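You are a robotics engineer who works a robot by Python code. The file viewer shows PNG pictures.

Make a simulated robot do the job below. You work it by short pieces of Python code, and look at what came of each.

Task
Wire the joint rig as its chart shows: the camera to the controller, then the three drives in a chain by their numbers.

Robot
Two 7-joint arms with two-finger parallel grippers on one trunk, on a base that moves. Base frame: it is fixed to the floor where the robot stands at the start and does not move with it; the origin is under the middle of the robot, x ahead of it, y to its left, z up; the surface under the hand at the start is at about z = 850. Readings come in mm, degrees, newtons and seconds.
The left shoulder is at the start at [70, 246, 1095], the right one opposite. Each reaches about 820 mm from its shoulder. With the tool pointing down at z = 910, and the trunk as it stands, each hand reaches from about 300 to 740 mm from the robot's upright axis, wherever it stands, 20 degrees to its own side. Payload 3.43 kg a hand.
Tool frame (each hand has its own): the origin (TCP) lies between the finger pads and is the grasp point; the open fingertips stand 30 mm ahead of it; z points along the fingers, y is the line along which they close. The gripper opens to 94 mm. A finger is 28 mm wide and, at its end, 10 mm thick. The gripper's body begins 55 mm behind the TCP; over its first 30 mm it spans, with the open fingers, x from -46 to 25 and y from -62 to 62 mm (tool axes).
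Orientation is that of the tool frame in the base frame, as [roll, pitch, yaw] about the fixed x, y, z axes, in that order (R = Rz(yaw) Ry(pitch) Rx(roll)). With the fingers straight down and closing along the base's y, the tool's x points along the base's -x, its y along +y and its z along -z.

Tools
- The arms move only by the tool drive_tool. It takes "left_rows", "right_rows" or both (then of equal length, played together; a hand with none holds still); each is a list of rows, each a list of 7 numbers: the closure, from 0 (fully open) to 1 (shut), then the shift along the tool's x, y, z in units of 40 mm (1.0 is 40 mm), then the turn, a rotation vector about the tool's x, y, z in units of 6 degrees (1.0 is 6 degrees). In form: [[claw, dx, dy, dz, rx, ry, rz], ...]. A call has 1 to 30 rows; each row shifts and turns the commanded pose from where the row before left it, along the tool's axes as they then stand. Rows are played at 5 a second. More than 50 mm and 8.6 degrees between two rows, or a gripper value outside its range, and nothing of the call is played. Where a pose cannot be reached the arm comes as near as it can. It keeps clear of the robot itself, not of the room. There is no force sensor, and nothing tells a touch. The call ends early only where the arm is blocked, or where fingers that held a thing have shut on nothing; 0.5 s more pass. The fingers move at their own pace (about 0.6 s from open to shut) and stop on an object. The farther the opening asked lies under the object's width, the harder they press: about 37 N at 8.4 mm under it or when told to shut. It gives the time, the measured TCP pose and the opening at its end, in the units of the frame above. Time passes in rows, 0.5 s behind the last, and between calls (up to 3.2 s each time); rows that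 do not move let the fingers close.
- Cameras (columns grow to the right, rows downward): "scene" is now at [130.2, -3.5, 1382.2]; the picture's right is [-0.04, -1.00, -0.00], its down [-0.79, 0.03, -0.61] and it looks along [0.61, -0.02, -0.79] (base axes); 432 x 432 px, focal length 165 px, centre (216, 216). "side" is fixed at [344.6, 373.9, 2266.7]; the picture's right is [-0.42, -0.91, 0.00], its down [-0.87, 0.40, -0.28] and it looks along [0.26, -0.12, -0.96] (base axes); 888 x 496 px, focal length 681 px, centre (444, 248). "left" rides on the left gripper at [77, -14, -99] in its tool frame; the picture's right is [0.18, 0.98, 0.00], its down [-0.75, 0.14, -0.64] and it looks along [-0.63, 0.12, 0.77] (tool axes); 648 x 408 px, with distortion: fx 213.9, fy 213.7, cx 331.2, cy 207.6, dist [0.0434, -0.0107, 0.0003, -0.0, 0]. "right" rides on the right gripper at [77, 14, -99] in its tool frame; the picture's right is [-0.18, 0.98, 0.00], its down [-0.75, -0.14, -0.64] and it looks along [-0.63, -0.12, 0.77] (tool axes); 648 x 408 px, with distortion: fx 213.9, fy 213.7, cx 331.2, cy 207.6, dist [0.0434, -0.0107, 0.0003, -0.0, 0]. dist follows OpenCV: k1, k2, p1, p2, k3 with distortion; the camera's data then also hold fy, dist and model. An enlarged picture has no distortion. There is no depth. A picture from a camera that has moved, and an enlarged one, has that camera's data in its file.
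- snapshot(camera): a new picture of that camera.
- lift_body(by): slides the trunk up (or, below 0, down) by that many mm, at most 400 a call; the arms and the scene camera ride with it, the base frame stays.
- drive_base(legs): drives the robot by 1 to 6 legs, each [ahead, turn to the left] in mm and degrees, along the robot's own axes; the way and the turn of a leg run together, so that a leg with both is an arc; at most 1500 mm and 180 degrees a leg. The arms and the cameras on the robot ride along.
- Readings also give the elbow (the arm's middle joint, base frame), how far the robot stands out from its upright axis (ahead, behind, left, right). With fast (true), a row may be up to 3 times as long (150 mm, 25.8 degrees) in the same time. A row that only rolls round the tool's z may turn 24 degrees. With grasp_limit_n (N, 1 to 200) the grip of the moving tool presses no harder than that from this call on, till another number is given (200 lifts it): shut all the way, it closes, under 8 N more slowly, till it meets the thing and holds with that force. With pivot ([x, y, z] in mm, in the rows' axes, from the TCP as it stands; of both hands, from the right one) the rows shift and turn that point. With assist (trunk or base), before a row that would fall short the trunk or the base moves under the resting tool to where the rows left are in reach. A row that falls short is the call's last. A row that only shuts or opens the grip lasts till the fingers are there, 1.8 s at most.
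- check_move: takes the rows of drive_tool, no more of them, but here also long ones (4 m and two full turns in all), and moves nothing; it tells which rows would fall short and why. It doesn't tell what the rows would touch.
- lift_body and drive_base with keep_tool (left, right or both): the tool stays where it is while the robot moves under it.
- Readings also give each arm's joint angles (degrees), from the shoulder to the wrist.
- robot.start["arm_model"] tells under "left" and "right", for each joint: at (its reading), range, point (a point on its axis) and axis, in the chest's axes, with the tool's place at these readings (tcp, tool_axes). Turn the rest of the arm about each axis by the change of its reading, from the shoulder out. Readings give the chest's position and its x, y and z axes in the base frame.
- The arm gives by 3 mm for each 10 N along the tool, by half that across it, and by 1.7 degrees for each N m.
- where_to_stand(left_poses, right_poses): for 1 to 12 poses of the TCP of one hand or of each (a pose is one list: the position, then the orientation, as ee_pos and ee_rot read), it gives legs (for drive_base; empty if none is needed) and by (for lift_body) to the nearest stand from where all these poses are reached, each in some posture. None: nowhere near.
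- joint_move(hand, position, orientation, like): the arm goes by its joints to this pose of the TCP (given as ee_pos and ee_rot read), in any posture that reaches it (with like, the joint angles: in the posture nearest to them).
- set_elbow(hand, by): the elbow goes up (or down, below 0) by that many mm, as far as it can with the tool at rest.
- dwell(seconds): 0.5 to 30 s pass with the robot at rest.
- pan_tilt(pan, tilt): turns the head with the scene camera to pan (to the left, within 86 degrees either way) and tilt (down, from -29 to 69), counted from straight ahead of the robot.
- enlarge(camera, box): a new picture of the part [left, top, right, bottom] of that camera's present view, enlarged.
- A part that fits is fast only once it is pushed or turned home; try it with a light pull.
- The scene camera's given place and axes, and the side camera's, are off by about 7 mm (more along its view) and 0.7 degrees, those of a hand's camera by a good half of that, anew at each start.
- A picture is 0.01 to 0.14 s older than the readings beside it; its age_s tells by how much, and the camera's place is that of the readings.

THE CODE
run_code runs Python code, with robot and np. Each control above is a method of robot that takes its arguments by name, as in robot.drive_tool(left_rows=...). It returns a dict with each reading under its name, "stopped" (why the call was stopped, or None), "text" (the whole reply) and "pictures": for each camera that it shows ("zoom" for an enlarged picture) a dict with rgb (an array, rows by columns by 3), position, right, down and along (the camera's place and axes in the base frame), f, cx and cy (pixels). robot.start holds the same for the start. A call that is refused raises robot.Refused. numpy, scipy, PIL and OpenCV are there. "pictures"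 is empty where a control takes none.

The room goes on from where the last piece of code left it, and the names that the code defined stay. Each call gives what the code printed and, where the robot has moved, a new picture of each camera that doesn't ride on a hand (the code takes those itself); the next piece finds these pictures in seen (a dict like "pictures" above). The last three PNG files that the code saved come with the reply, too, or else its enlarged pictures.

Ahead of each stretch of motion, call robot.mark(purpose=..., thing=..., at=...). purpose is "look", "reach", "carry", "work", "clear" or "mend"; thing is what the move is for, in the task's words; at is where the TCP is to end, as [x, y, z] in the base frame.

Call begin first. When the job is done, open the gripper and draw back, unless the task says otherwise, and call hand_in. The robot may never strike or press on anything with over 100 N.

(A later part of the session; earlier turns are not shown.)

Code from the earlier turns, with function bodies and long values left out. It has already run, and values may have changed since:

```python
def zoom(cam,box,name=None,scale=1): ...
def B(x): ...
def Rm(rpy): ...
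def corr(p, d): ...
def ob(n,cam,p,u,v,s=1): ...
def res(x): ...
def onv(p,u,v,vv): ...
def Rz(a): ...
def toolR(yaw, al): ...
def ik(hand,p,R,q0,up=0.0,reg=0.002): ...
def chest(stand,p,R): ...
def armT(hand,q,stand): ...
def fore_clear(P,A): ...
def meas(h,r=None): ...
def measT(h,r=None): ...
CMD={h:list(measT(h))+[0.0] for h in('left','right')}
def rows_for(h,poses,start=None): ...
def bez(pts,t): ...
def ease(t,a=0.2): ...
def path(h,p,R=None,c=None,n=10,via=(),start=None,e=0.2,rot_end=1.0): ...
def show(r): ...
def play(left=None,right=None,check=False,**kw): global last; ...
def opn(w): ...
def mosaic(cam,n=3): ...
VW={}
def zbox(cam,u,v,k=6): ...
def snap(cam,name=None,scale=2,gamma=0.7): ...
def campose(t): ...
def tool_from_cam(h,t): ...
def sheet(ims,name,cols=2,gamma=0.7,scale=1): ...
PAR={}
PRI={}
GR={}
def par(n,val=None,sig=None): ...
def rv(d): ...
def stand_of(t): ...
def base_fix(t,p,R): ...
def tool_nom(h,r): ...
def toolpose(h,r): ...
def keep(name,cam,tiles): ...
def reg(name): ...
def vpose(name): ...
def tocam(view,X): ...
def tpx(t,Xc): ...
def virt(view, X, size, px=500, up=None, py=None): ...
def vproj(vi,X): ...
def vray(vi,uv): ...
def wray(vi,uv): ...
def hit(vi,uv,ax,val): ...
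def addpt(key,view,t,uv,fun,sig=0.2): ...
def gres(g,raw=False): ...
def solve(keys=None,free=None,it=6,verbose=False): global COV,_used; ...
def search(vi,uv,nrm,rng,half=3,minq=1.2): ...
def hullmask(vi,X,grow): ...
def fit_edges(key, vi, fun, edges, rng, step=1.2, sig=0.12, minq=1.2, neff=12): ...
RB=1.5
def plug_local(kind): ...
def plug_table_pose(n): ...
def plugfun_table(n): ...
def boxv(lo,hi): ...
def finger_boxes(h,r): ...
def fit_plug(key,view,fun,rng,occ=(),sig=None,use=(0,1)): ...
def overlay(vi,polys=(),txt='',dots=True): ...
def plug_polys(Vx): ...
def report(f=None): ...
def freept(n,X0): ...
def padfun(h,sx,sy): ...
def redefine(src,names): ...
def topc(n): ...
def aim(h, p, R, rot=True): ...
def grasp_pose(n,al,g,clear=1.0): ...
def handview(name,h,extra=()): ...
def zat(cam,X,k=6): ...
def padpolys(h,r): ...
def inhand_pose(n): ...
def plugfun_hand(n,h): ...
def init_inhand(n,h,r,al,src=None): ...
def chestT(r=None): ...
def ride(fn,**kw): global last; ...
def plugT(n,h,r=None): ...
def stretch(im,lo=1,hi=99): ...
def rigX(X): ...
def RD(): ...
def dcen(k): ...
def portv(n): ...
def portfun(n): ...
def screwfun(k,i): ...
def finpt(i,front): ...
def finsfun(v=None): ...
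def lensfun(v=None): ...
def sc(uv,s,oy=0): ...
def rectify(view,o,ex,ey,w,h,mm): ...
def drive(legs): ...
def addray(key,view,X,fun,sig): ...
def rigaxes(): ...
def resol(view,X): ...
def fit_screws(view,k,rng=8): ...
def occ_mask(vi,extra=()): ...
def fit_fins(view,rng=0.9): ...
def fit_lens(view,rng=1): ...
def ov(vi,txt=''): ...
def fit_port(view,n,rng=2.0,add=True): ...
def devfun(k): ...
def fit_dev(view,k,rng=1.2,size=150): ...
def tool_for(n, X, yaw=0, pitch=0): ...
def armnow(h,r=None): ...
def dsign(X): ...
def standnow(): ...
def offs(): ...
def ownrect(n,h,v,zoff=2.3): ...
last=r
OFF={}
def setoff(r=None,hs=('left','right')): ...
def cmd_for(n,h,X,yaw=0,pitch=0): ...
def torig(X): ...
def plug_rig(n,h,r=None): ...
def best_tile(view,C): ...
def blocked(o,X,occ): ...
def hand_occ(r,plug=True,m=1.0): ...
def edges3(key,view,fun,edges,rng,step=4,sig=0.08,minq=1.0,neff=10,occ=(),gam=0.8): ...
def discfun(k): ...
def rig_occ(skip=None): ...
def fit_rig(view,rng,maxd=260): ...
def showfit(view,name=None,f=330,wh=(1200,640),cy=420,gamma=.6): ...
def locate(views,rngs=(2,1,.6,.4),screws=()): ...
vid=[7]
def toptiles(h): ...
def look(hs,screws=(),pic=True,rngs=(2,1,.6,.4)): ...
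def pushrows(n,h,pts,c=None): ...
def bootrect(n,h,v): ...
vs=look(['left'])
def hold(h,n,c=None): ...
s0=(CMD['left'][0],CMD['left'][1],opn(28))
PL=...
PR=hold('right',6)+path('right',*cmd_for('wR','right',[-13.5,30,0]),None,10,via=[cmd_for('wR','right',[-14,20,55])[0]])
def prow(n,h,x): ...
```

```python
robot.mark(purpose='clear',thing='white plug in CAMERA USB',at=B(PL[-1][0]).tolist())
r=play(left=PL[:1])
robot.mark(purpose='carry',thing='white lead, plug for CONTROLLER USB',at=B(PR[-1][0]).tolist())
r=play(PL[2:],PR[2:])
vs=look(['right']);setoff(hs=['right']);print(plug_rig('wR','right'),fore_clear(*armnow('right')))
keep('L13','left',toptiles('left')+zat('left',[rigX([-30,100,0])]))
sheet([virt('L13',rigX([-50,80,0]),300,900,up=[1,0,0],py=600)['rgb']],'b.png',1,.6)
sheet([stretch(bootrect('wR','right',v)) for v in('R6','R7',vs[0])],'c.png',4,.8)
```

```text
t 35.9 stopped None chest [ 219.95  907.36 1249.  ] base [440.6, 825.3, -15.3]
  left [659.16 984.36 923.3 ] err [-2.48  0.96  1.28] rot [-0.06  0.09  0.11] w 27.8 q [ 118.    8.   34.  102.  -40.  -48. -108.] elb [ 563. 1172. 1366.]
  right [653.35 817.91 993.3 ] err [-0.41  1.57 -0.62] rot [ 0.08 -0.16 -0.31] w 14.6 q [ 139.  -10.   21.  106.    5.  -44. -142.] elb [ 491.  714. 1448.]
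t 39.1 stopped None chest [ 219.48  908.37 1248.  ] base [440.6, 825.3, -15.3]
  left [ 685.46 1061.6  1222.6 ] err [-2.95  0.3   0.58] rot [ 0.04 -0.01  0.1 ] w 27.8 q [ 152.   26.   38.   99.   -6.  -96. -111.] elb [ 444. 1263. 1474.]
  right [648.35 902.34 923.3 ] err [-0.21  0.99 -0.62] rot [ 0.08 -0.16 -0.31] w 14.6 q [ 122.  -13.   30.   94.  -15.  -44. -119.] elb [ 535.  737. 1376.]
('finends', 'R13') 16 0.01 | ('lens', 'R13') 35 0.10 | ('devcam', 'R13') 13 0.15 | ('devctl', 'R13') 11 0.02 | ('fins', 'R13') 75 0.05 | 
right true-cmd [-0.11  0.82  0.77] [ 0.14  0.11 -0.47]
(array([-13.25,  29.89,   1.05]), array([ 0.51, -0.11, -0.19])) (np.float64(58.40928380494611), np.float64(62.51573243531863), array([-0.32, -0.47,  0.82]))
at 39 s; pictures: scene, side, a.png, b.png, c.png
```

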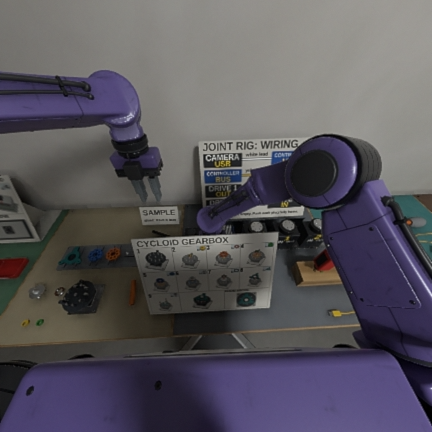

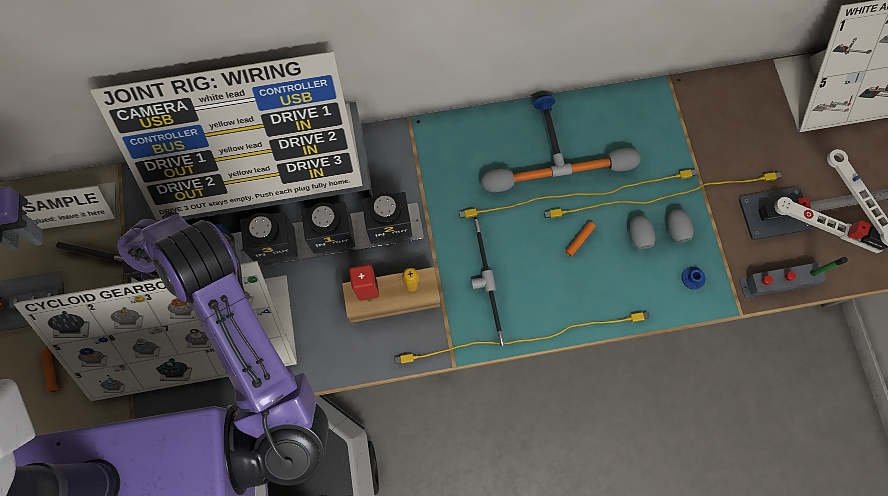

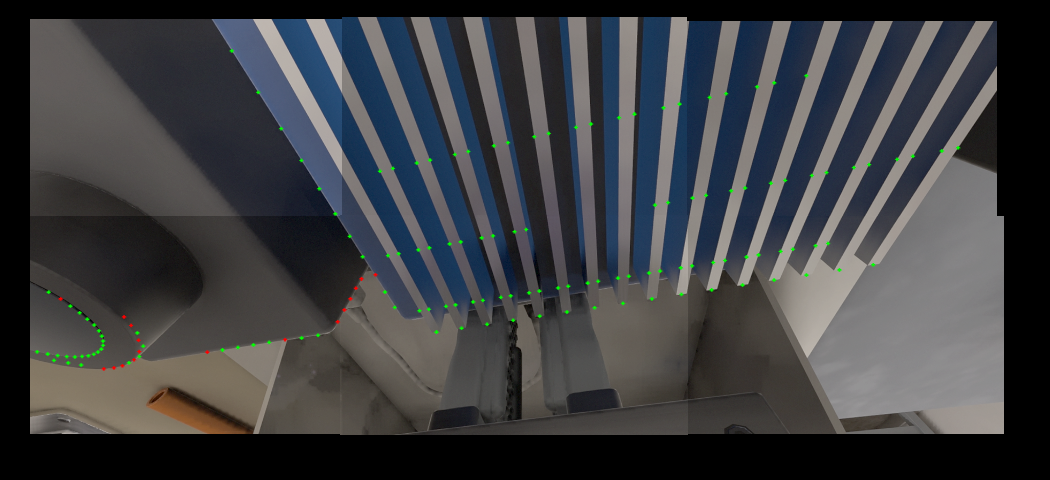

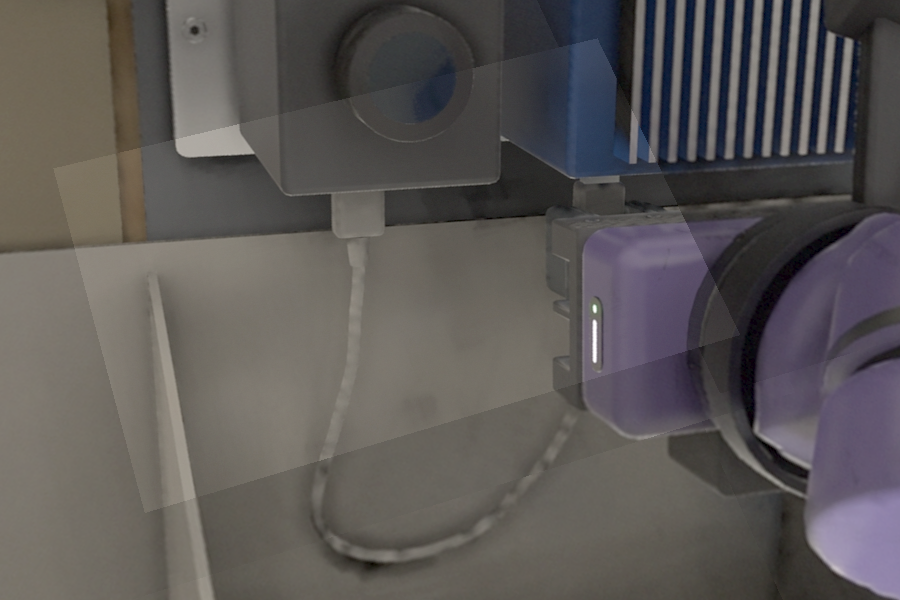

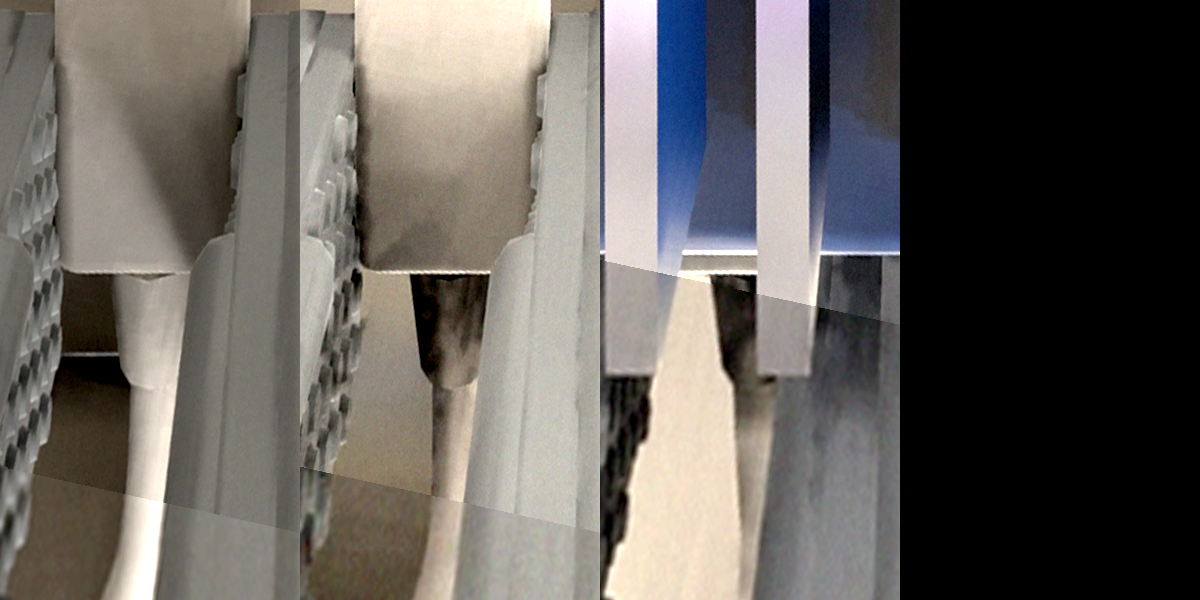

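```python
robot.mark(purpose='work',thing='white plug into CONTROLLER USB',at=B(tool_for('wR',[0,30,0])[0]).tolist())
r=play(right=pushrows('wR','right',[[-11.5,30,0],[-10,30,0],[-7.5,30,0],[-4.5,30,0]]))
vs=look(['right']);pr_=plug_rig('wR','right');print(pr_)
if pr_[0][0]>-7.6:
    r=play(right=pushrows('wR','right',[[x,30,0] for x in(-1,2.5,5,6.5,6.5,2,-1.5)]))
    vs=look(['right']);print(plug_rig('wR','right'))
keep('L15','left',zat('left',[rigX([-20,70,0])]))
sheet([virt('L15',rigX([-20,70,0]),160,900,up=[1,0,0],py=500)['rgb']],'b.png',1,.6)
```

```text
t 40.3 stopped None chest [ 219.58  908.81 1248.4 ] base [440.5, 825.3, -15.3]
  left [ 685.84 1062.53 1223.6 ] err [-2.57  1.22  1.58] rot [-0.06 -0.01  0.11] w 27.8 q [ 152.   26.   38.   99.   -6.  -96. -111.] elb [ 442. 1264. 1474.]
  right [654.64 902.01 922.6 ] err [-2.73  0.39 -0.31] rot [-0.    0.13  0.07] w 14.6 q [ 121.  -13.   30.   91.  -15.  -46. -119.] elb [ 541.  736. 1368.]
('finends', 'R14') 13 0.02 | ('lens', 'R14') 45 0.16 | ('devcam', 'R14') 11 0.12 | ('devctl', 'R14') 10 0.06 | ('fins', 'R14') 87 0.05 | 
(array([-7.1 , 29.51, -0.41]), array([-0.18,  0.07,  0.41]))
t 41.9 stopped None chest [ 219.96  909.32 1248.8 ] base [440.8, 825.2, -15.3]
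  left [ 686.03 1062.99 1222.  ] err [-2.38  1.68 -0.02] rot [-0.06 -0.01  0.11] w 27.8 q [ 152.   26.   38.   99.   -6.  -96. -111.] elb [ 442. 1264. 1471.]
  right [660.2  901.27 923.6 ] err [-0.17 -0.34  0.69] rot [ 0.1  -0.07 -0.14] w 14.6 q [ 120.  -13.   30.   90.  -15.  -46. -120.] elb [ 540.  737. 1370.]
('finends', 'R15') 15 0.01 | ('lens', 'R15') 53 0.13 | ('devcam', 'R15') 11 0.11 | ('devctl', 'R15') 9 0.03 | ('fins', 'R15') 102 0.04 | ('dev3', 'R15') 3 0.02 | 
(array([-0.3 , 29.92, -0.4 ]), array([-0.05, -0.14,  0.31]))
at 42 s; pictures: scene, side, a.png, b.png
```

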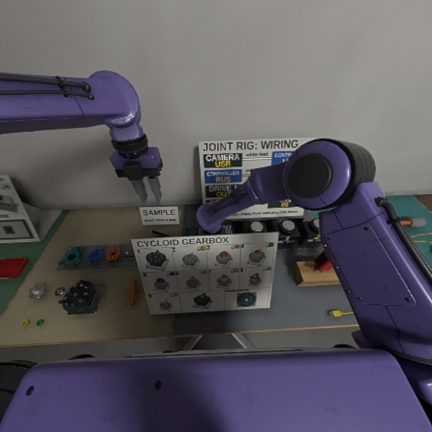

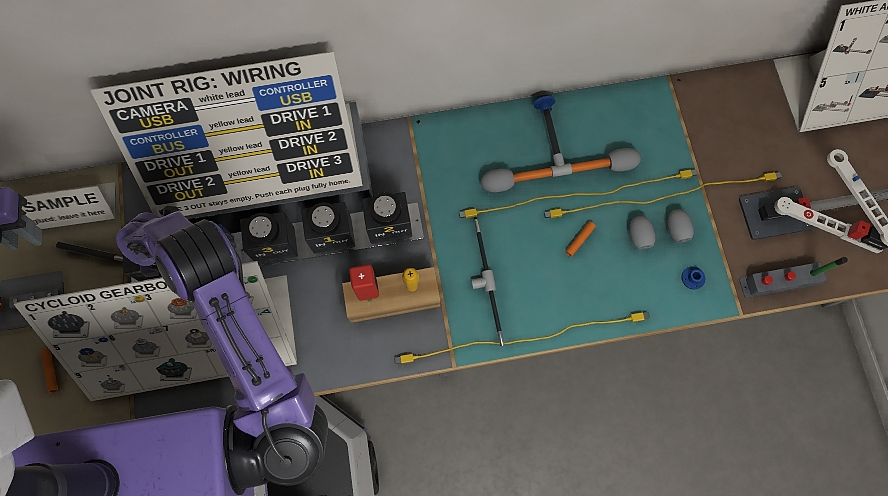

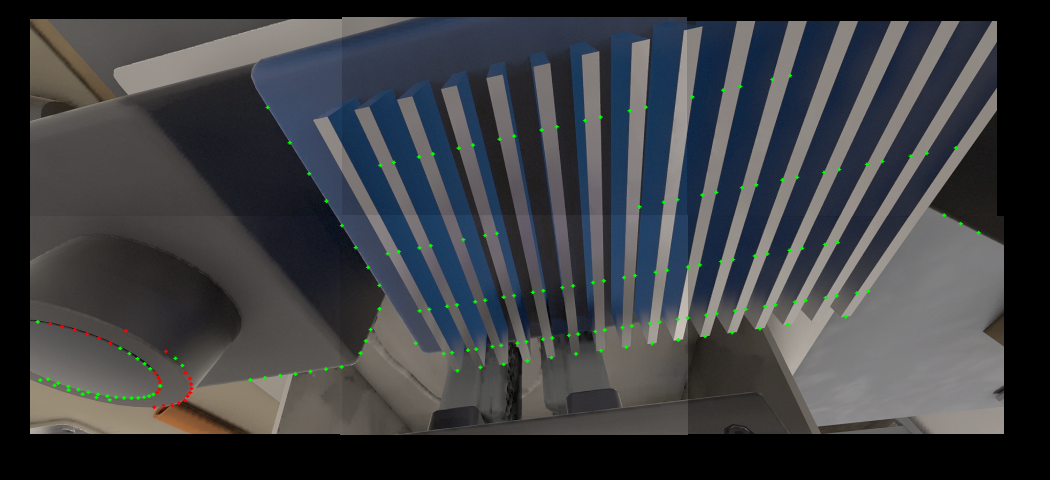

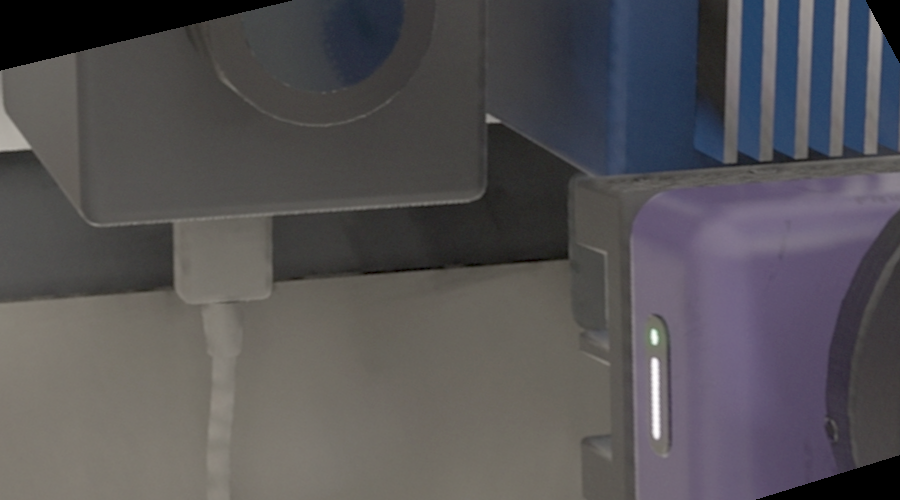

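```python
r=play(right=pushrows('wR','right',[[x,30,0] for x in(3,7.5)]))
vs=look(['right'],pic=False);print(plug_rig('wR','right'))
```

```text
t 42.9 stopped None chest [ 216.98  909.27 1248.6 ] base [440.4, 825.3, -15.3]
  left [ 682.9  1063.94 1223.5 ] err [-5.52  2.63  1.48] rot [-0.06 -0.11  0.01] w 27.8 q [ 152.   26.   38.   99.   -6.  -95. -111.] elb [ 440. 1264. 1474.]
  right [660.51 901.25 923.9 ] err [-8.85 -0.33  0.99] rot [0.1  0.63 0.06] w 14.6 q [ 119.  -13.   30.   89.  -14.  -48. -120.] elb [ 542.  735. 1363.]
('finends', 'R16') 14 0.01 | ('lens', 'R16') 56 0.12 | ('devcam', 'R16') 12 0.11 | ('devctl', 'R16') 10 0.00 | ('fins', 'R16') 106 0.05 | ('dev3', 'R16') 3 0.03 | 
(array([-0.19, 29.92, -0.41]), array([-0.09,  0.44,  0.43]))
at 43 s; pictures: scene, side, 418_zoom.png, 419_zoom.png, 420_zoom.png
```

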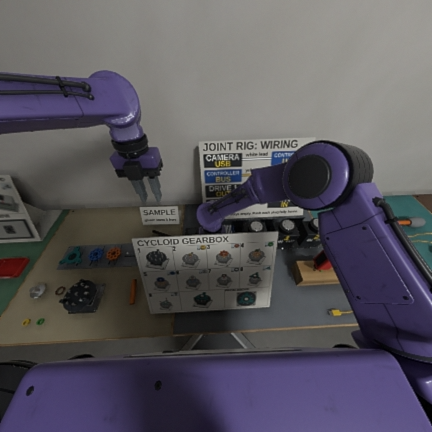

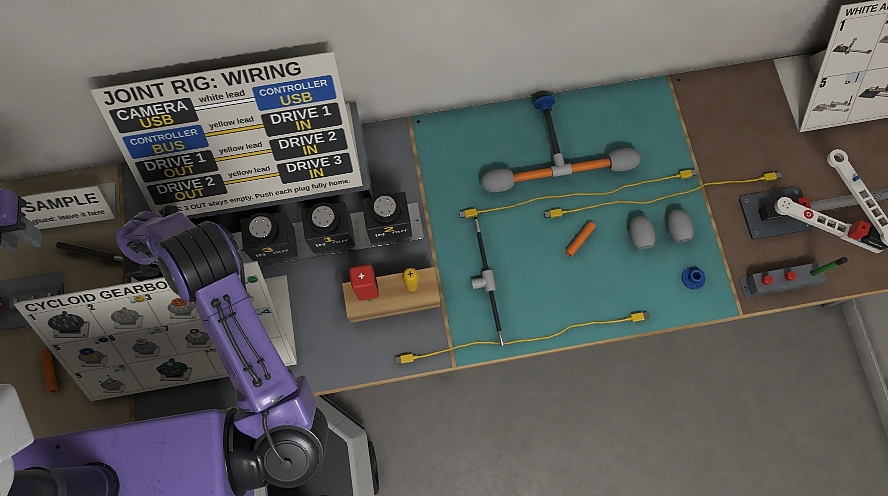

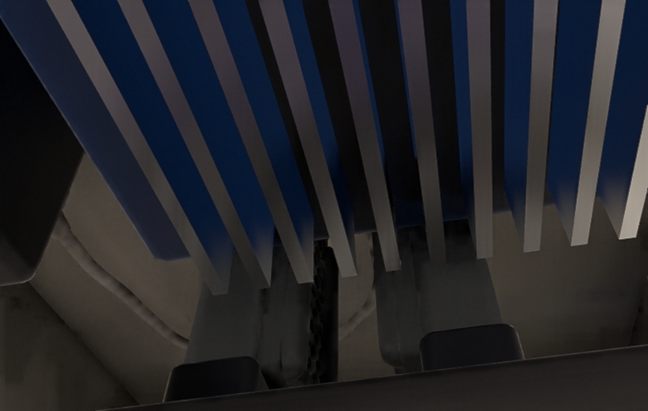

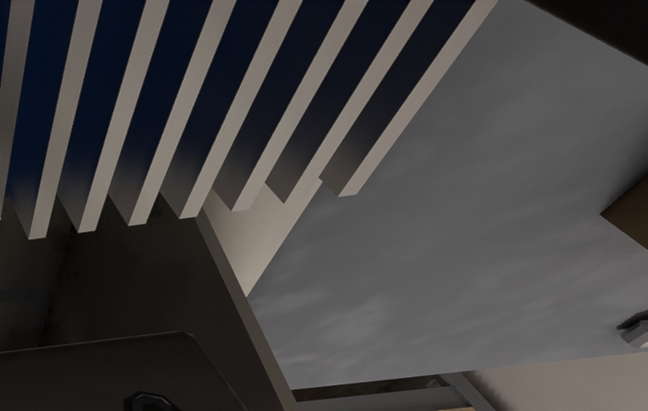

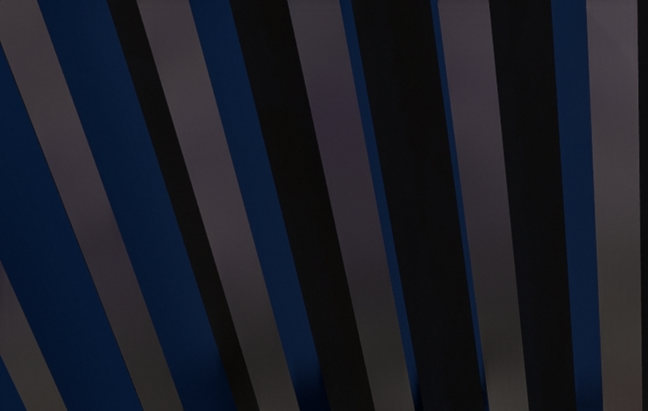

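```python
pe=cmd_for('wR','right',[20,-135,300])
robot.mark(purpose='clear',thing='white plug in CONTROLLER USB',at=B(pe[0]).tolist())
s0=pushrows('wR','right',[[0,30,-0.3]])[0];s1_=(s0[0],s0[1],opn(28))
PR=[s0,s1_]+path('right',*pe,opn(28),14,via=[cmd_for('wR','right',[-2,30,70])[0],cmd_for('wR','right',[0,20,150])[0]],start=s1_)
r=play(right=PR)
keep('R17','right',toptiles('right')+zat('right',[rigX([-20,70,0])]));keep('L17','left',toptiles('left')+zat('left',[rigX([-20,70,0])]))
locate(['L17','R17'],screws=[('R17','3'),('R17','1')])
def seatfun(port):
    def f(v):
        d=par('seat_'+port,np.zeros(6),[3,.3,.3,.5,.5,1]);return rigX(plug_local('w' if port in('cam','usb') else 'y')@rv(d[3:]).T+d[:3]+[0,portv(port),0])
    return f
def seat(port,views):
    ims=[]
    for rng in(1.5,.6):
        for v in views:
            Vx=seatfun(port)(v);c=Vx[:8].mean(0);o=vpose(v)[0]
            e=(0,3) if o[0]>Vx[0,0] else (1,2)
            edges3('seat'+port,v,seatfun(port),[(*e,RB,c)],rng,1.5,sig=.1,minq=.6,occ=rig_occ())
        solve(lambda k:k[0]=='seat'+port and k[1] in views,lambda p:p=='seat_'+port)
    print(port,'seat',PAR['seat_'+port][:3])
    for v in views: ims.append(overlay(virt(v,rigX([-15,portv(port),0]),60,400,up=[1,0,0]),plug_polys(seatfun(port)(v))[:2],port+' '+v))
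    return ims
ims=seat('cam',['L17'])+seat('usb',['L17'])+seat('cam',['R17'])+seat('usb',['R17'])
sheet(ims,'a.png',4,.6)
sheet([virt('R17',rigX([-40,-80,0]),560,1100,up=[1,0,0],py=600)['rgb']],'b.png',1,.6)
```

```text
t 46.7 stopped None chest [ 219.55  906.94 1248.  ] base [440.6, 825.3, -15.3]
  left [ 686.25 1063.36 1222.2 ] err [-2.17  2.05  0.18] rot [-0.06  0.09  0.01] w 27.8 q [ 152.   26.   38.   99.   -6.  -95. -111.] elb [ 444. 1262. 1473.]
  right [ 681.09  736.97 1222.  ] err [-0.19  0.44 -0.91] rot [ 0.1   0.03 -0.44] w 27.9 q [ 157.   19.   30.   98.    2.  -91. -122.] elb [ 418.  579. 1496.]
('finends', 'L17') 16 0.08 | ('lens', 'L17') 96 0.16 | ('devcam', 'L17') 39 0.13 | ('finends', 'R17') 16 0.01 | ('devctl', 'R17') 50 0.06 | ('dev3', 'R17') 28 0.07 | ('disc3', 'R17') 61 0.26 | ('dev1', 'R17') 28 0.07 | ('disc1', 'R17') 41 0.12 | ('fins', 'L17') 128 0.15 | ('fins', 'R17') 128 0.09 | 
cam seat [ 0.23  0.   -0.  ]
usb seat [ 0.26 -0.   -0.  ]
cam seat [ 0.28 -0.    0.  ]
usb seat [0.22 0.   0.  ]
at 47 s; pictures: scene, side, a.png, b.png
```

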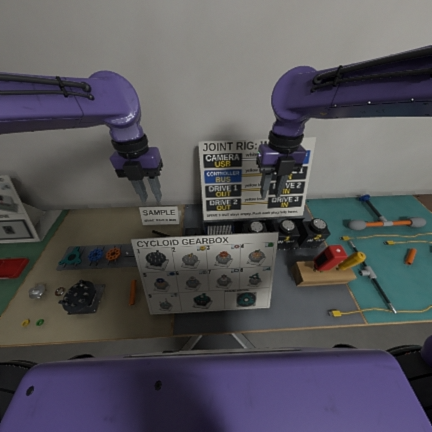

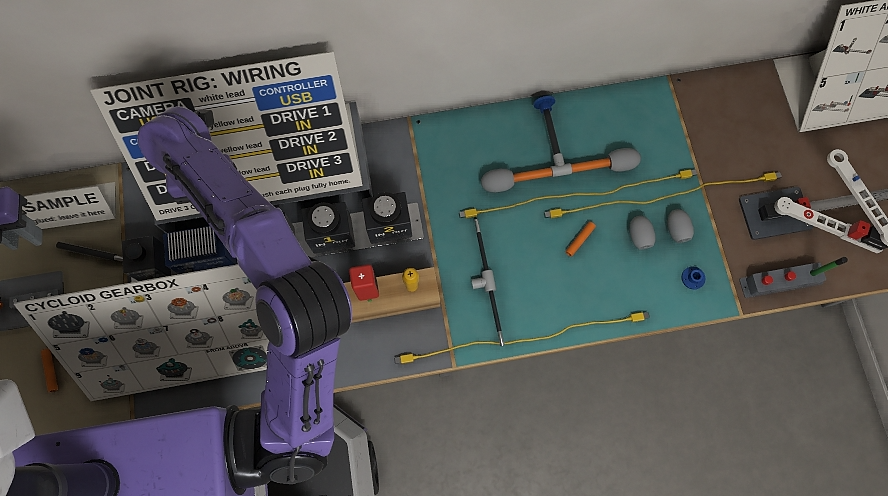

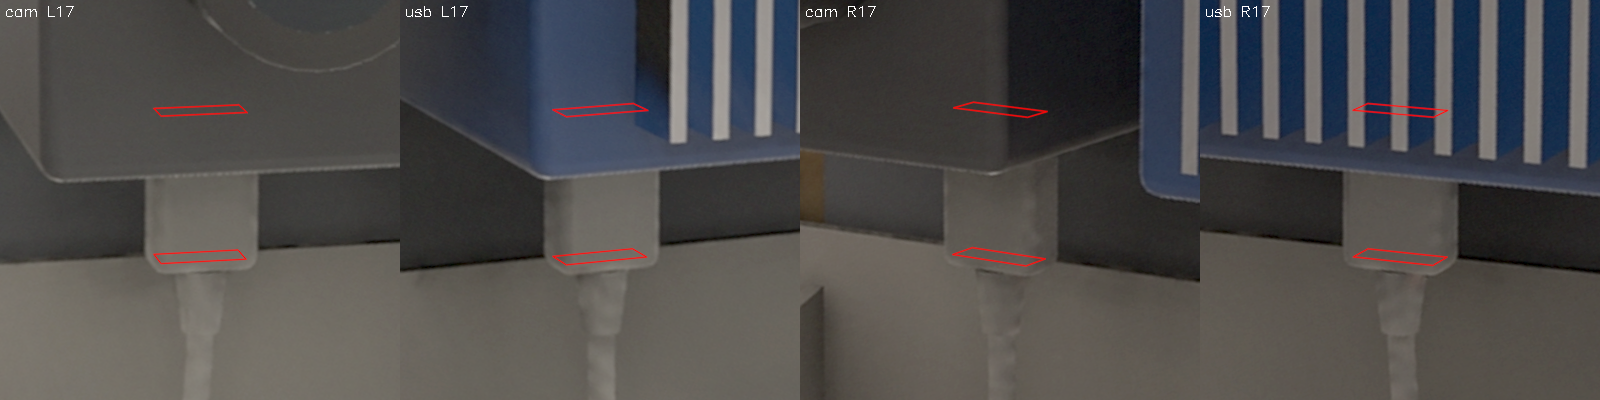

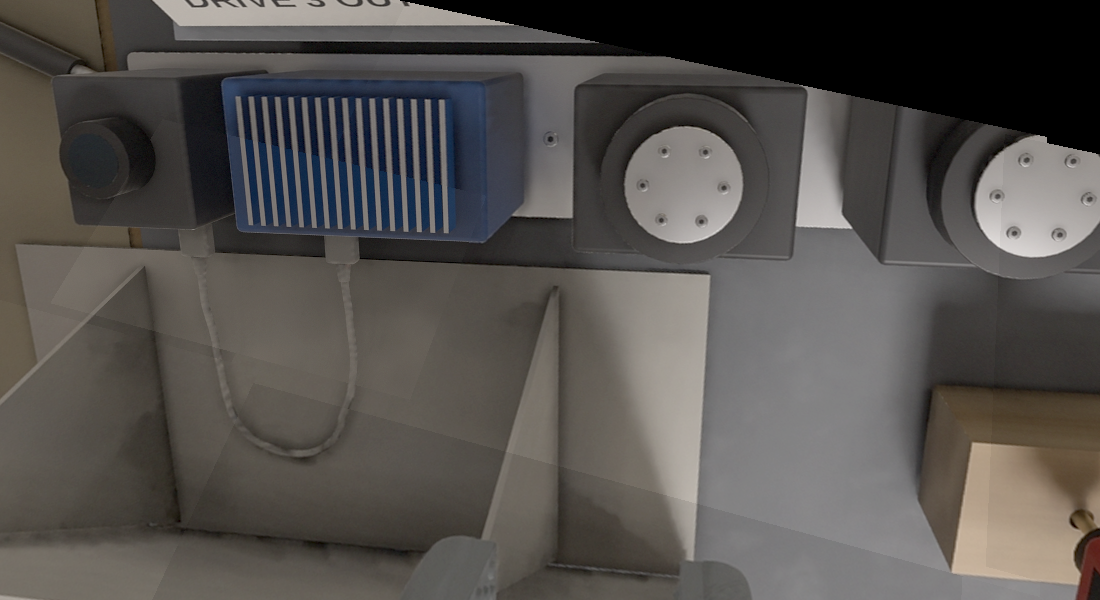

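```python
keep('S17','side',zat('side',[[430,290,855],[690,295,855]],12))
ims=[virt(v,X,70,450,up=u_)['rgb'] for X in([428,290,855],[695,292,858]) for v,u_ in(('S17',[1,0,0]),('C0',[0,0,1]),('L0',[1,0,0]))]
sheet(ims,'a.png',3)
def legs_back(u1,v1,r1,r2):
    u0,v0,h0,_=standnow();a=np.radians(90-h0)
    u=u0-r1*(1-np.sin(np.radians(h0)));v=v0-r1*np.cos(np.radians(h0))
    return u,v
print(standnow(),legs_back(0,0,145,100))
for h,n in(('left','y3L'),('right','y3R')):
    p,R=grasp_pose(n,6 if h=='left' else -2,22)
    for su in(-25,20): print(h,ik(h,*chest((su,240,0,1248),p,R),np.array([120,10,20,100,0,-50,-70.])))
```

```text
(np.float64(219.54500371651199), np.float64(906.9408808423605), np.float64(-1.0769315826833792), np.float64(1248.0)) (np.float64(71.81974391002632), np.float64(761.966493590725))
left (array([123.57,  11.79,   4.82, 107.81, -10.91, -19.64, -77.21]), np.float64(9.039097706739526e-05))
left (array([126.55,  10.73,   2.66, 117.39, -12.11, -11.54, -79.58]), np.float64(0.00011932947196933914))
right (array([123.94,  -0.81,   2.51, 108.12,  -8.25, -18.86, -70.46]), np.float64(9.25131828444256e-05))
right (array([126.74,  -2.88,   1.79, 117.67,  -7.88, -10.74, -73.27]), np.float64(0.00011842273063613413))
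at 47 s; pictures: a.png
```

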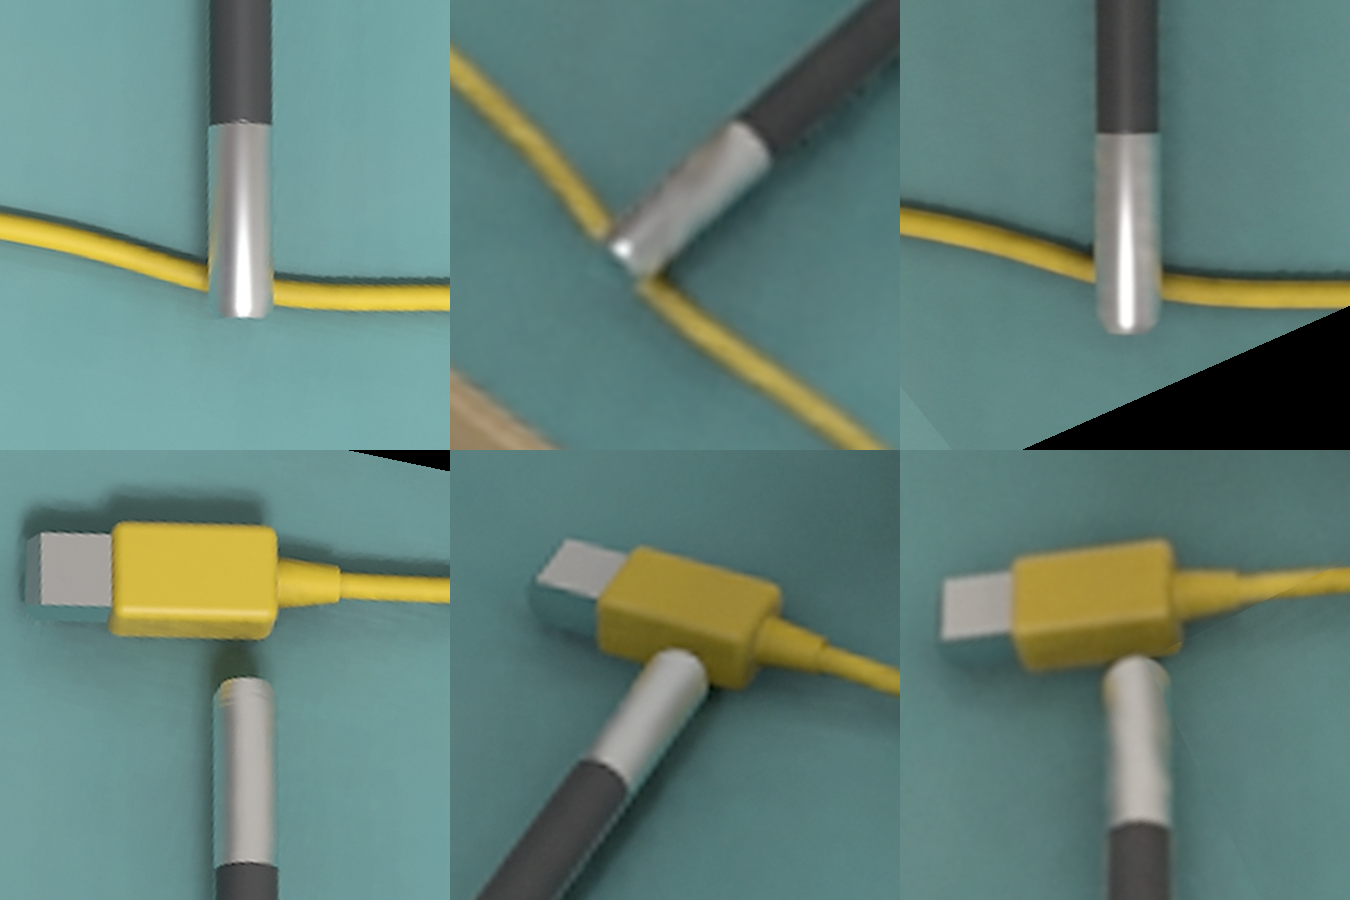

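```python
solve(lambda k:not k[0].startswith('seat'))
for n in ['rig','rd_t','rd_c','m_left','m_right','base1','ztab']: print(n,PAR[n])
setoff()
robot.mark(purpose='reach',thing='first yellow lead, both plugs',at=B(grasp_pose('y3L',6,22.5)[0]).tolist())
r=drive([[-230.5,91.1],[-375,0],[-231,-90]])
```

```text
rig [680.15 872.41 895.03  -0.2 ]
rd_t [35.51 14.99 90.28 44.98 28.03 63.09 71.52 11.95 17.02  1.09]
rd_c [21.97 88.85 31.6  83.36]
m_left [ 2.6   1.15  1.3   0.1  -0.22  0.15]
m_right [-1.76 -3.68  1.75  0.47  0.    0.4 ]
base1 [ 0.08  0.06 -0.16  0.03 -0.01 -0.07]
ztab [850.26]
left true-cmd [-2.23  0.72 -0.04] [-0.03  0.13  0.03]
right true-cmd [-0.07  1.36 -0.25] [ 0.17  0.01 -0.55]
t 57.2 stopped None chest [ -81.14  236.31 1248.1 ] base [-20.4, 249.0, -13.1]
  left [ 377.05  410.05 1223.  ] err [-3.13 -1.9   0.88] rot [ 0.04 -0.01  0.08] w 27.8 q [ 152.   26.   38.   99.   -6.  -95. -111.] elb [ 129.  602. 1474.]
  right [ 387.15   86.58 1222.9 ] err [-0.75 -0.61 -0.11] rot [ 0.11 -0.17 -0.36] w 27.9 q [ 157.   19.   30.   98.    2.  -91. -122.] elb [ 133.  -82. 1494.]
heading 1.5426740264244792 [-829.0, 11.0]
at 57 s; pictures: scene, side
```

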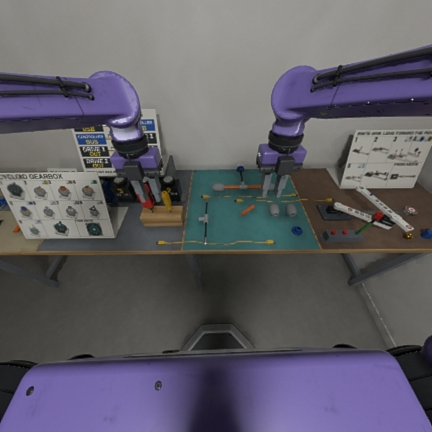

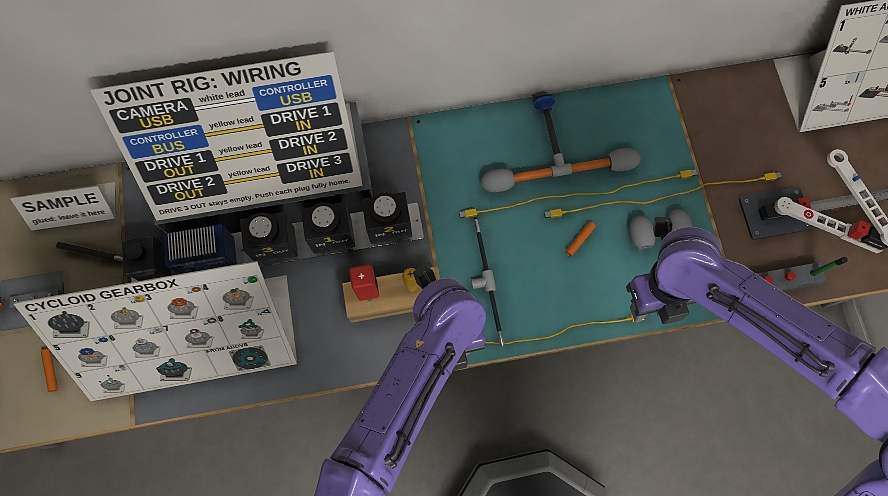

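```python
def cmdT(h,p,R): return np.array(p)-OFF[h][0],OFF[h][1].T@R
GP={'y3L':('left',6,22.5),'y3R':('right',-2,21.5)}
def hover(ns,n=15,dz=40,w=32,go=True):
    P={}
    for nm in ns:
        h,al,g=GP[nm];p,R=grasp_pose(nm,al,g);p,R=cmdT(h,p+[0,0,dz],R);P[h]=path(h,p,R,opn(w),n,via=[p+[0,0,170]],rot_end=0.9)
    r=play(**P,check=True)
    if go and 'every row' in r['text']: play(**P)
def see_plugs(ns):
    vid[0]+=1;ims=[]
    for nm in ns:
        h=GP[nm][0];v=h[0].upper()+str(vid[0]);keep(v,h,toptiles(h)+zat(h,[plug_table_pose(nm)[0]-8*plug_table_pose(nm)[1][:,0]]))
        toolpose(h,last);PRI['e_%s_%s'%(h,last['time'])][1][:3]=[1.5,1.5,.7]
        for rng in(2.5,1.5,.8,.5):
            vi=fit_plug(nm,v,plugfun_table(nm),rng,finger_boxes(h,last),rear=True);solve(lambda k:k==(nm,v),lambda p:p[:2]=='e_')
        ims.append(overlay(vi,plug_polys(vi['fun'](v)),nm+v));print(nm,PAR['e_%s_%s'%(h,last['time'])],COV['e_%s_%s'%(h,last['time'])]);setoff(hs=[h])
    sheet(ims,'a.png',2,scale=1.4)
hover(['y3L','y3R'])
see_plugs(['y3L','y3R'])
```

```text
left_rows 15 max mm 26.214201376547287 max deg 8.047761945972209
right_rows 15 max mm 26.58101346450674 max deg 8.58539779473538
every row is in reach
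t 60.6 stopped None chest [ -81.07  236.85 1248.1 ] base [-20.4, 249.0, -13.1]
  left [419.97 478.16 922.8 ] err [-4.76 -1.85  0.2 ] rot [ 0.17  0.23 -0.31] w 32.0 q [124.  15.  12.  96. -16. -36. -67.] elb [ 231.  561. 1381.]
  right [419.46   2.38 922.  ] err [-1.55 -1.56  0.02] rot [ 0.17 -0.39 -0.31] w 31.9 q [127.   1.   2. 100.  -2. -31. -72.] elb [ 246.   -7. 1398.]
y3L [ 1.51  0.22 -0.85  0.01 -0.02  0.01] [0.12 0.16 0.3  0.1  0.1  0.08]
left true-cmd [-2.92 -1.63 -0.25] [ 0.17  0.21 -0.26]
y3R [-0.05  0.34 -0.56  0.   -0.01 -0.04] [0.12 0.14 0.3  0.1  0.1  0.08]
right true-cmd [-0.81 -0.3   0.3 ] [ 0.19 -0.37 -0.4 ]
at 61 s; pictures: scene, side, a.png
```

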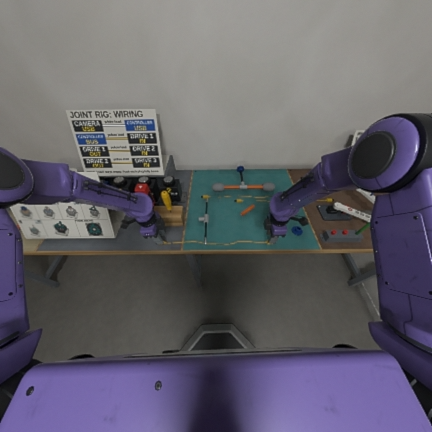

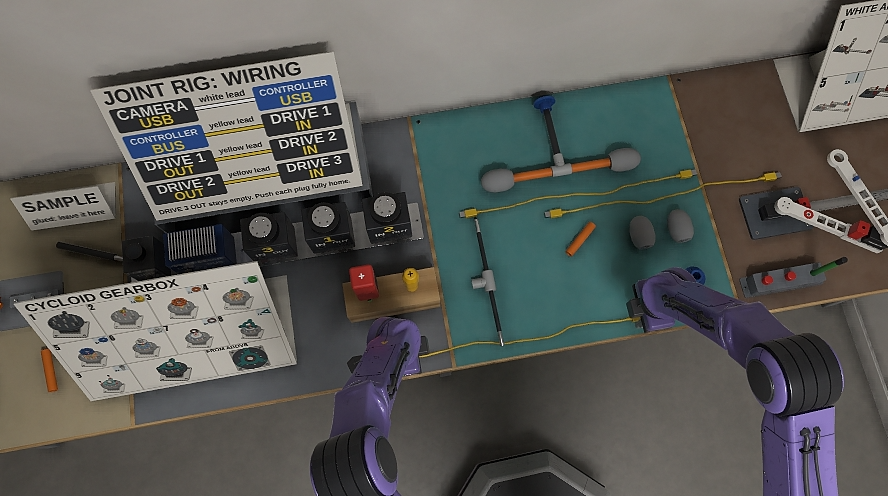

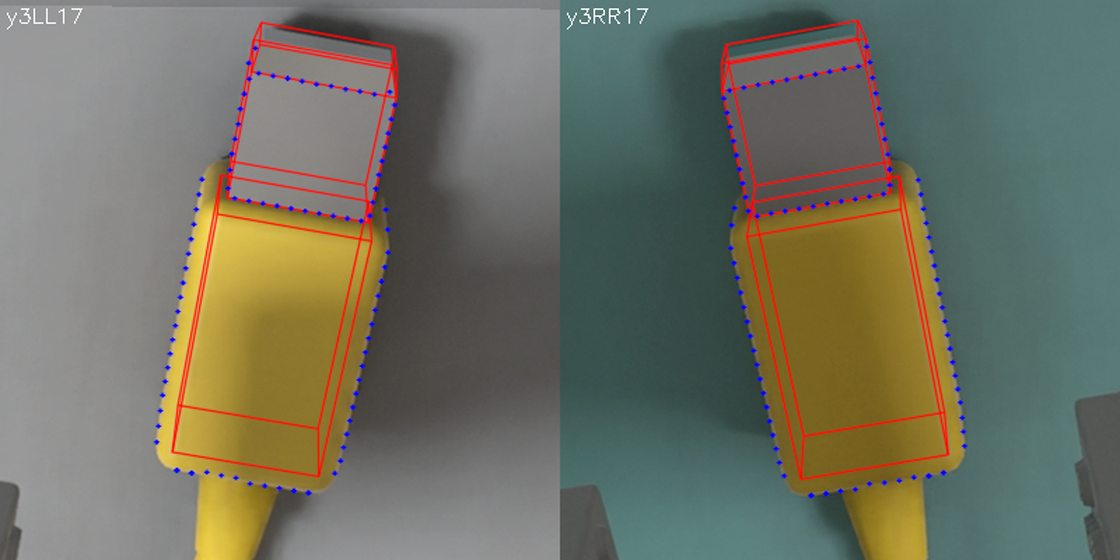

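```python
for k in list(GR):
    if k[1] in('L17','R17') and k[0] not in('y3L','y3R'): del GR[k]
vid[0]=20
def fit_inhand(nm,v,rngs=(1.5,.8,.5)):
    h=GP[nm][0]
    for rng in rngs:
        vi=fit_plug(nm,v,plugfun_hand(nm,h),rng,finger_boxes(h,VW[v]['r']),rear=True);solve(lambda k:k==(nm,v),lambda p:p=='ih_'+nm)
    print(nm,'in hand',PAR['ih_'+nm],COV['ih_'+nm]);return overlay(vi,plug_polys(vi['fun'](v)),nm+v)
REF={}
def grab(ns,clear=1.0):
    P={}
    for nm in ns:
        h,al,g=GP[nm];p,R=cmdT(h,*grasp_pose(nm,al,g,clear if np.isscalar(clear) else clear[nm]));P[h]=path(h,p,R,opn(26),5)+[(p,R,opn(26))]*0+[(p,R,1.0)]
    play(**P);vid[0]+=1;ims=[]
    for nm in ns:
        h,al,g=GP[nm];v=h[0].upper()+str(vid[0]);keep(v,h,[zbox(h,330,150),zbox(h,330,172)]);REF[nm]=v
        init_inhand(nm,h,last,al);p=CMD[h][0]+OFF[h][0];R=OFF[h][1]@CMD[h][1];x=R.T@(plug_table_pose(nm)[0]-p);print('by readings',PAR['ih_'+nm][:3],'by command',x)
        PRI['ih_'+nm][0][2]=PAR['ih_'+nm][2]=(x[2]+PAR['ih_'+nm][2])/2;PRI['ih_'+nm][1][:]=[1,.5,.5,.4,.4,.6]
        ims.append(fit_inhand(nm,v))
    sheet(ims,'a.png',2,scale=1.4)
grab(['y3L','y3R'])
```

```text
t 62.5 stopped None chest [ -81.12  236.63 1247.8 ] base [-20.4, 249.0, -13.1]
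  left [421.47 481.96 883.  ] err [-3.96 -0.4   0.19] rot [-0.13 -0.19  0.05] w 14.9 q [117.  15.  12.  93. -17. -32. -69.] elb [ 245.  563. 1353.]
  right [420.54   4.21 881.3 ] err [-1.22 -1.39 -0.13] rot [ 0.09  0.03 -0.29] w 14.7 q [120.  -0.   1.  96.  -1. -28. -73.] elb [ 262.   -0. 1367.]
by readings [21.49  0.   24.65] by command [22.38  0.   24.32]
y3L in hand [21.88 -0.22 24.7   0.15  6.1  -0.26] [0.16 0.04 0.33 0.32 0.26 0.28]
by readings [21.84  0.   26.33] by command [21.49  0.   26.47]
y3R in hand [22.43 -0.   25.97 -0.01 -2.43  0.14] [0.16 0.05 0.29 0.32 0.28 0.26]
at 63 s; pictures: scene, side, a.png
```

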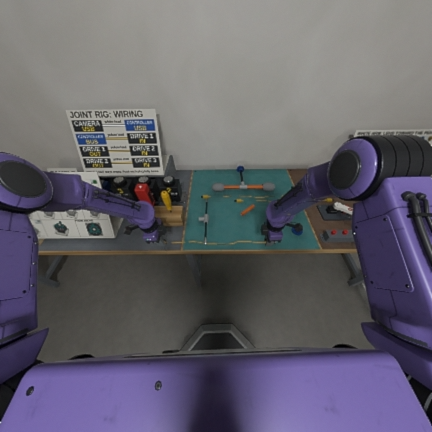

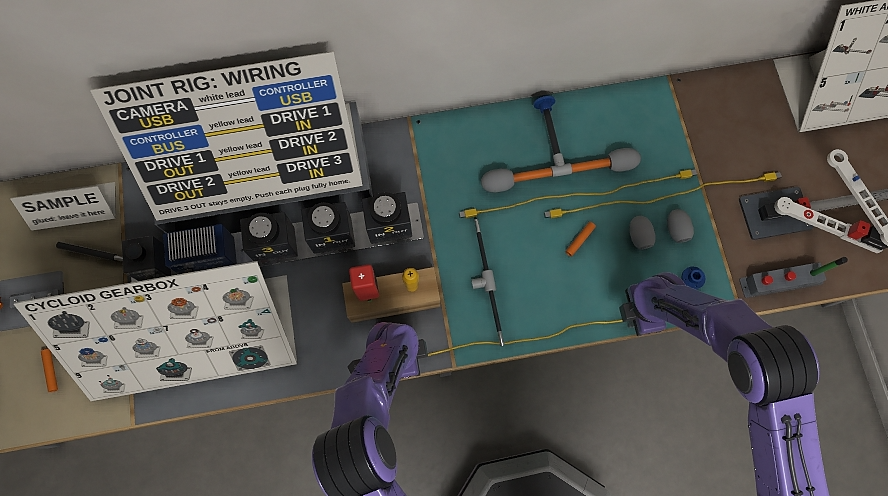

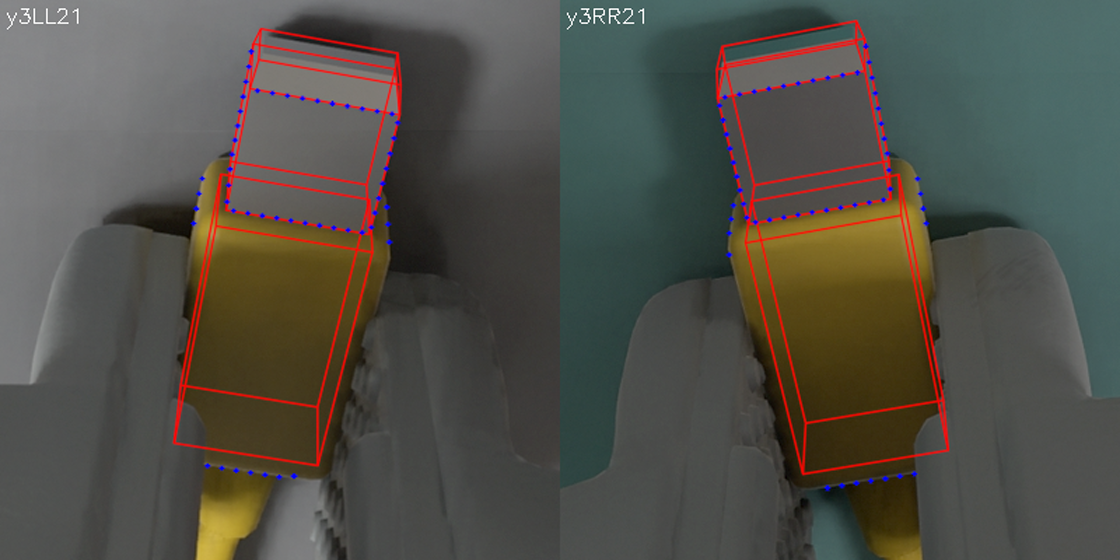

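```python
robot.mark(purpose='carry',thing='first yellow lead',at=B(tool_for('y3L',[-15,-30,0])[0]).tolist())
P={h:path(h,CMD[h][0]+[-38,s*1,8],None,None,5,via=[CMD[h][0]+[-4,0,5],CMD[h][0]+[-30,s*1,2]]) for h,s in(('left',1),('right',-1))}
play(**P)
keep('S22','side',zat('side',[[420,270,855]],6));sheet([VW['S22']['tiles'][0]['rgb']],'a.png',1)
```

```text
t 63.9 stopped None chest [ -81.15  236.72 1247.7 ] base [-20.4, 249.0, -13.1]
  left [382.58 483.37 892.1 ] err [-4.85  0.01  1.29] rot [-0.23  0.31 -0.1 ] w 14.9 q [122.  15.   9. 103. -19. -26. -68.] elb [ 232.  565. 1373.]
  right [382.62   5.46 890.3 ] err [-1.14  0.86  0.87] rot [ 0.09  0.03 -0.19] w 14.7 q [124.  -1.   1. 106.  -2. -22. -74.] elb [ 251.    3. 1388.]
at 64 s; pictures: scene, side, a.png
```

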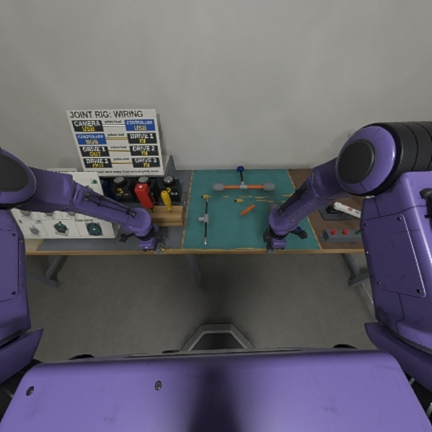

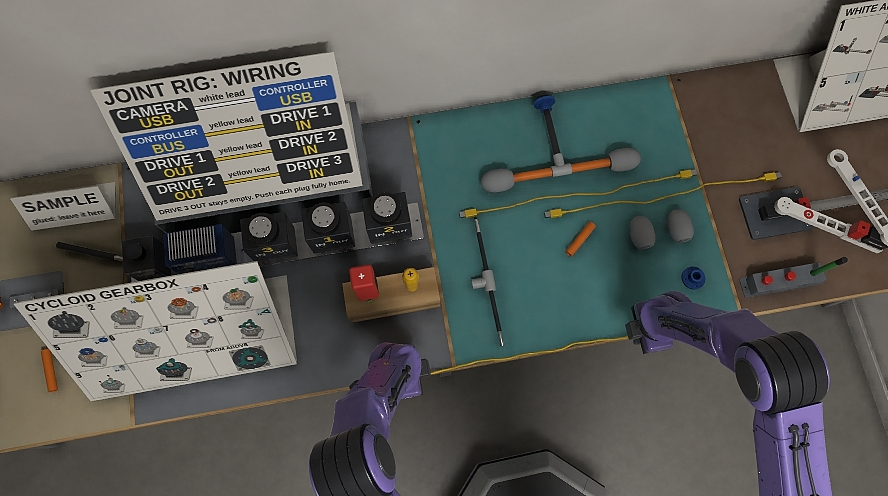

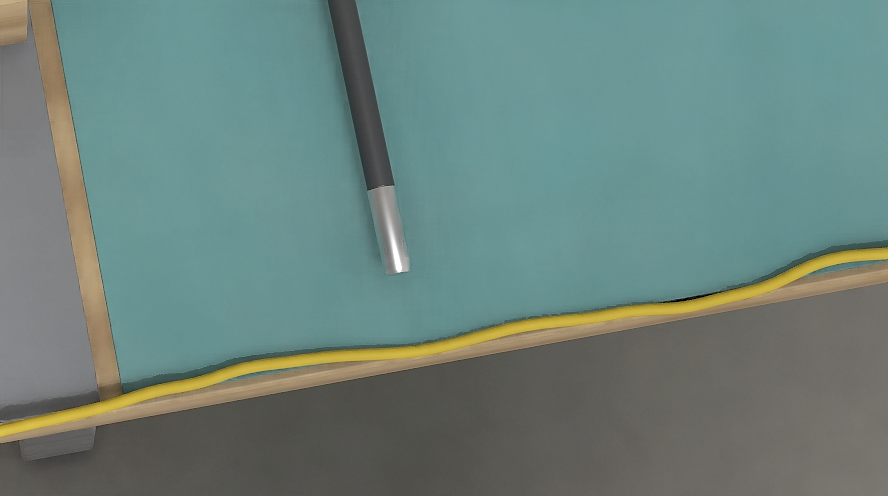

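```python
def carry_pose(nm,x,y,z):
    u,v,hd,_=standnow();p=Rz(hd)@[x,y,0]+[u,v,z];return cmdT(GP[nm][0],p,Rz(hd)@inhand_pose(nm)[1].T)
def tocarry(ns,ys=(180,-180),z=1295,x=470,n=17,up=150):
    P={GP[nm][0]:path(GP[nm][0],*carry_pose(nm,x,y,z),None,n,via=[CMD[GP[nm][0]][0]+[0,0,up]]) for nm,y in zip(ns,ys)}
    back=lambda nm,x:x[0]+x[1]@(inhand_pose(nm)[0]+inhand_pose(nm)[1]@[-50,0,0])
    print('span of the free lead',[round(np.linalg.norm(back(ns[0],a)-back(ns[1],b))) for a,b in zip(P['left'],P['right'])])
    r=play(**P,check=True)
    if 'every row' in r['text']: play(**P)
tocarry(['y3L','y3R'])
keep('C23','scene',[zoom('scene',[100,120,330,350])]);keep('S23','side',[zoom('side',[350,150,888,450])])
sheet([VW['C23']['tiles'][0]['rgb'],VW['S23']['tiles'][0]['rgb']],'a.png',2)
```

```text
span of the free lead [421, 421, 420, 418, 415, 411, 407, 403, 398, 393, 388, 382, 376, 370, 366, 363, 362]
left_rows 17 max mm 30.033777080297206 max deg 6.465222354894268
right_rows 17 max mm 30.26449381651944 max deg 6.737764119960998
every row is in reach
t 67.7 stopped None chest [ -80.9   236.17 1248.1 ] base [-20.4, 249.0, -13.1]
  left [ 381.59  430.44 1294.4 ] err [-5.16 -0.49 -0.85] rot [ 0.   -0.1   0.07] w 14.9 q [ 156.   26.   38.   90.    5. -110. -111.] elb [ 106.  596. 1485.]
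  right [ 392.56   69.28 1294.1 ] err [-1.78 -0.45 -0.6 ] rot [ 0.07 -0.15 -0.61] w 14.7 q [ 163.   24.   33.   96.   -1.  -97. -118.] elb [  99. -108. 1503.]
at 68 s; pictures: scene, side, a.png
```

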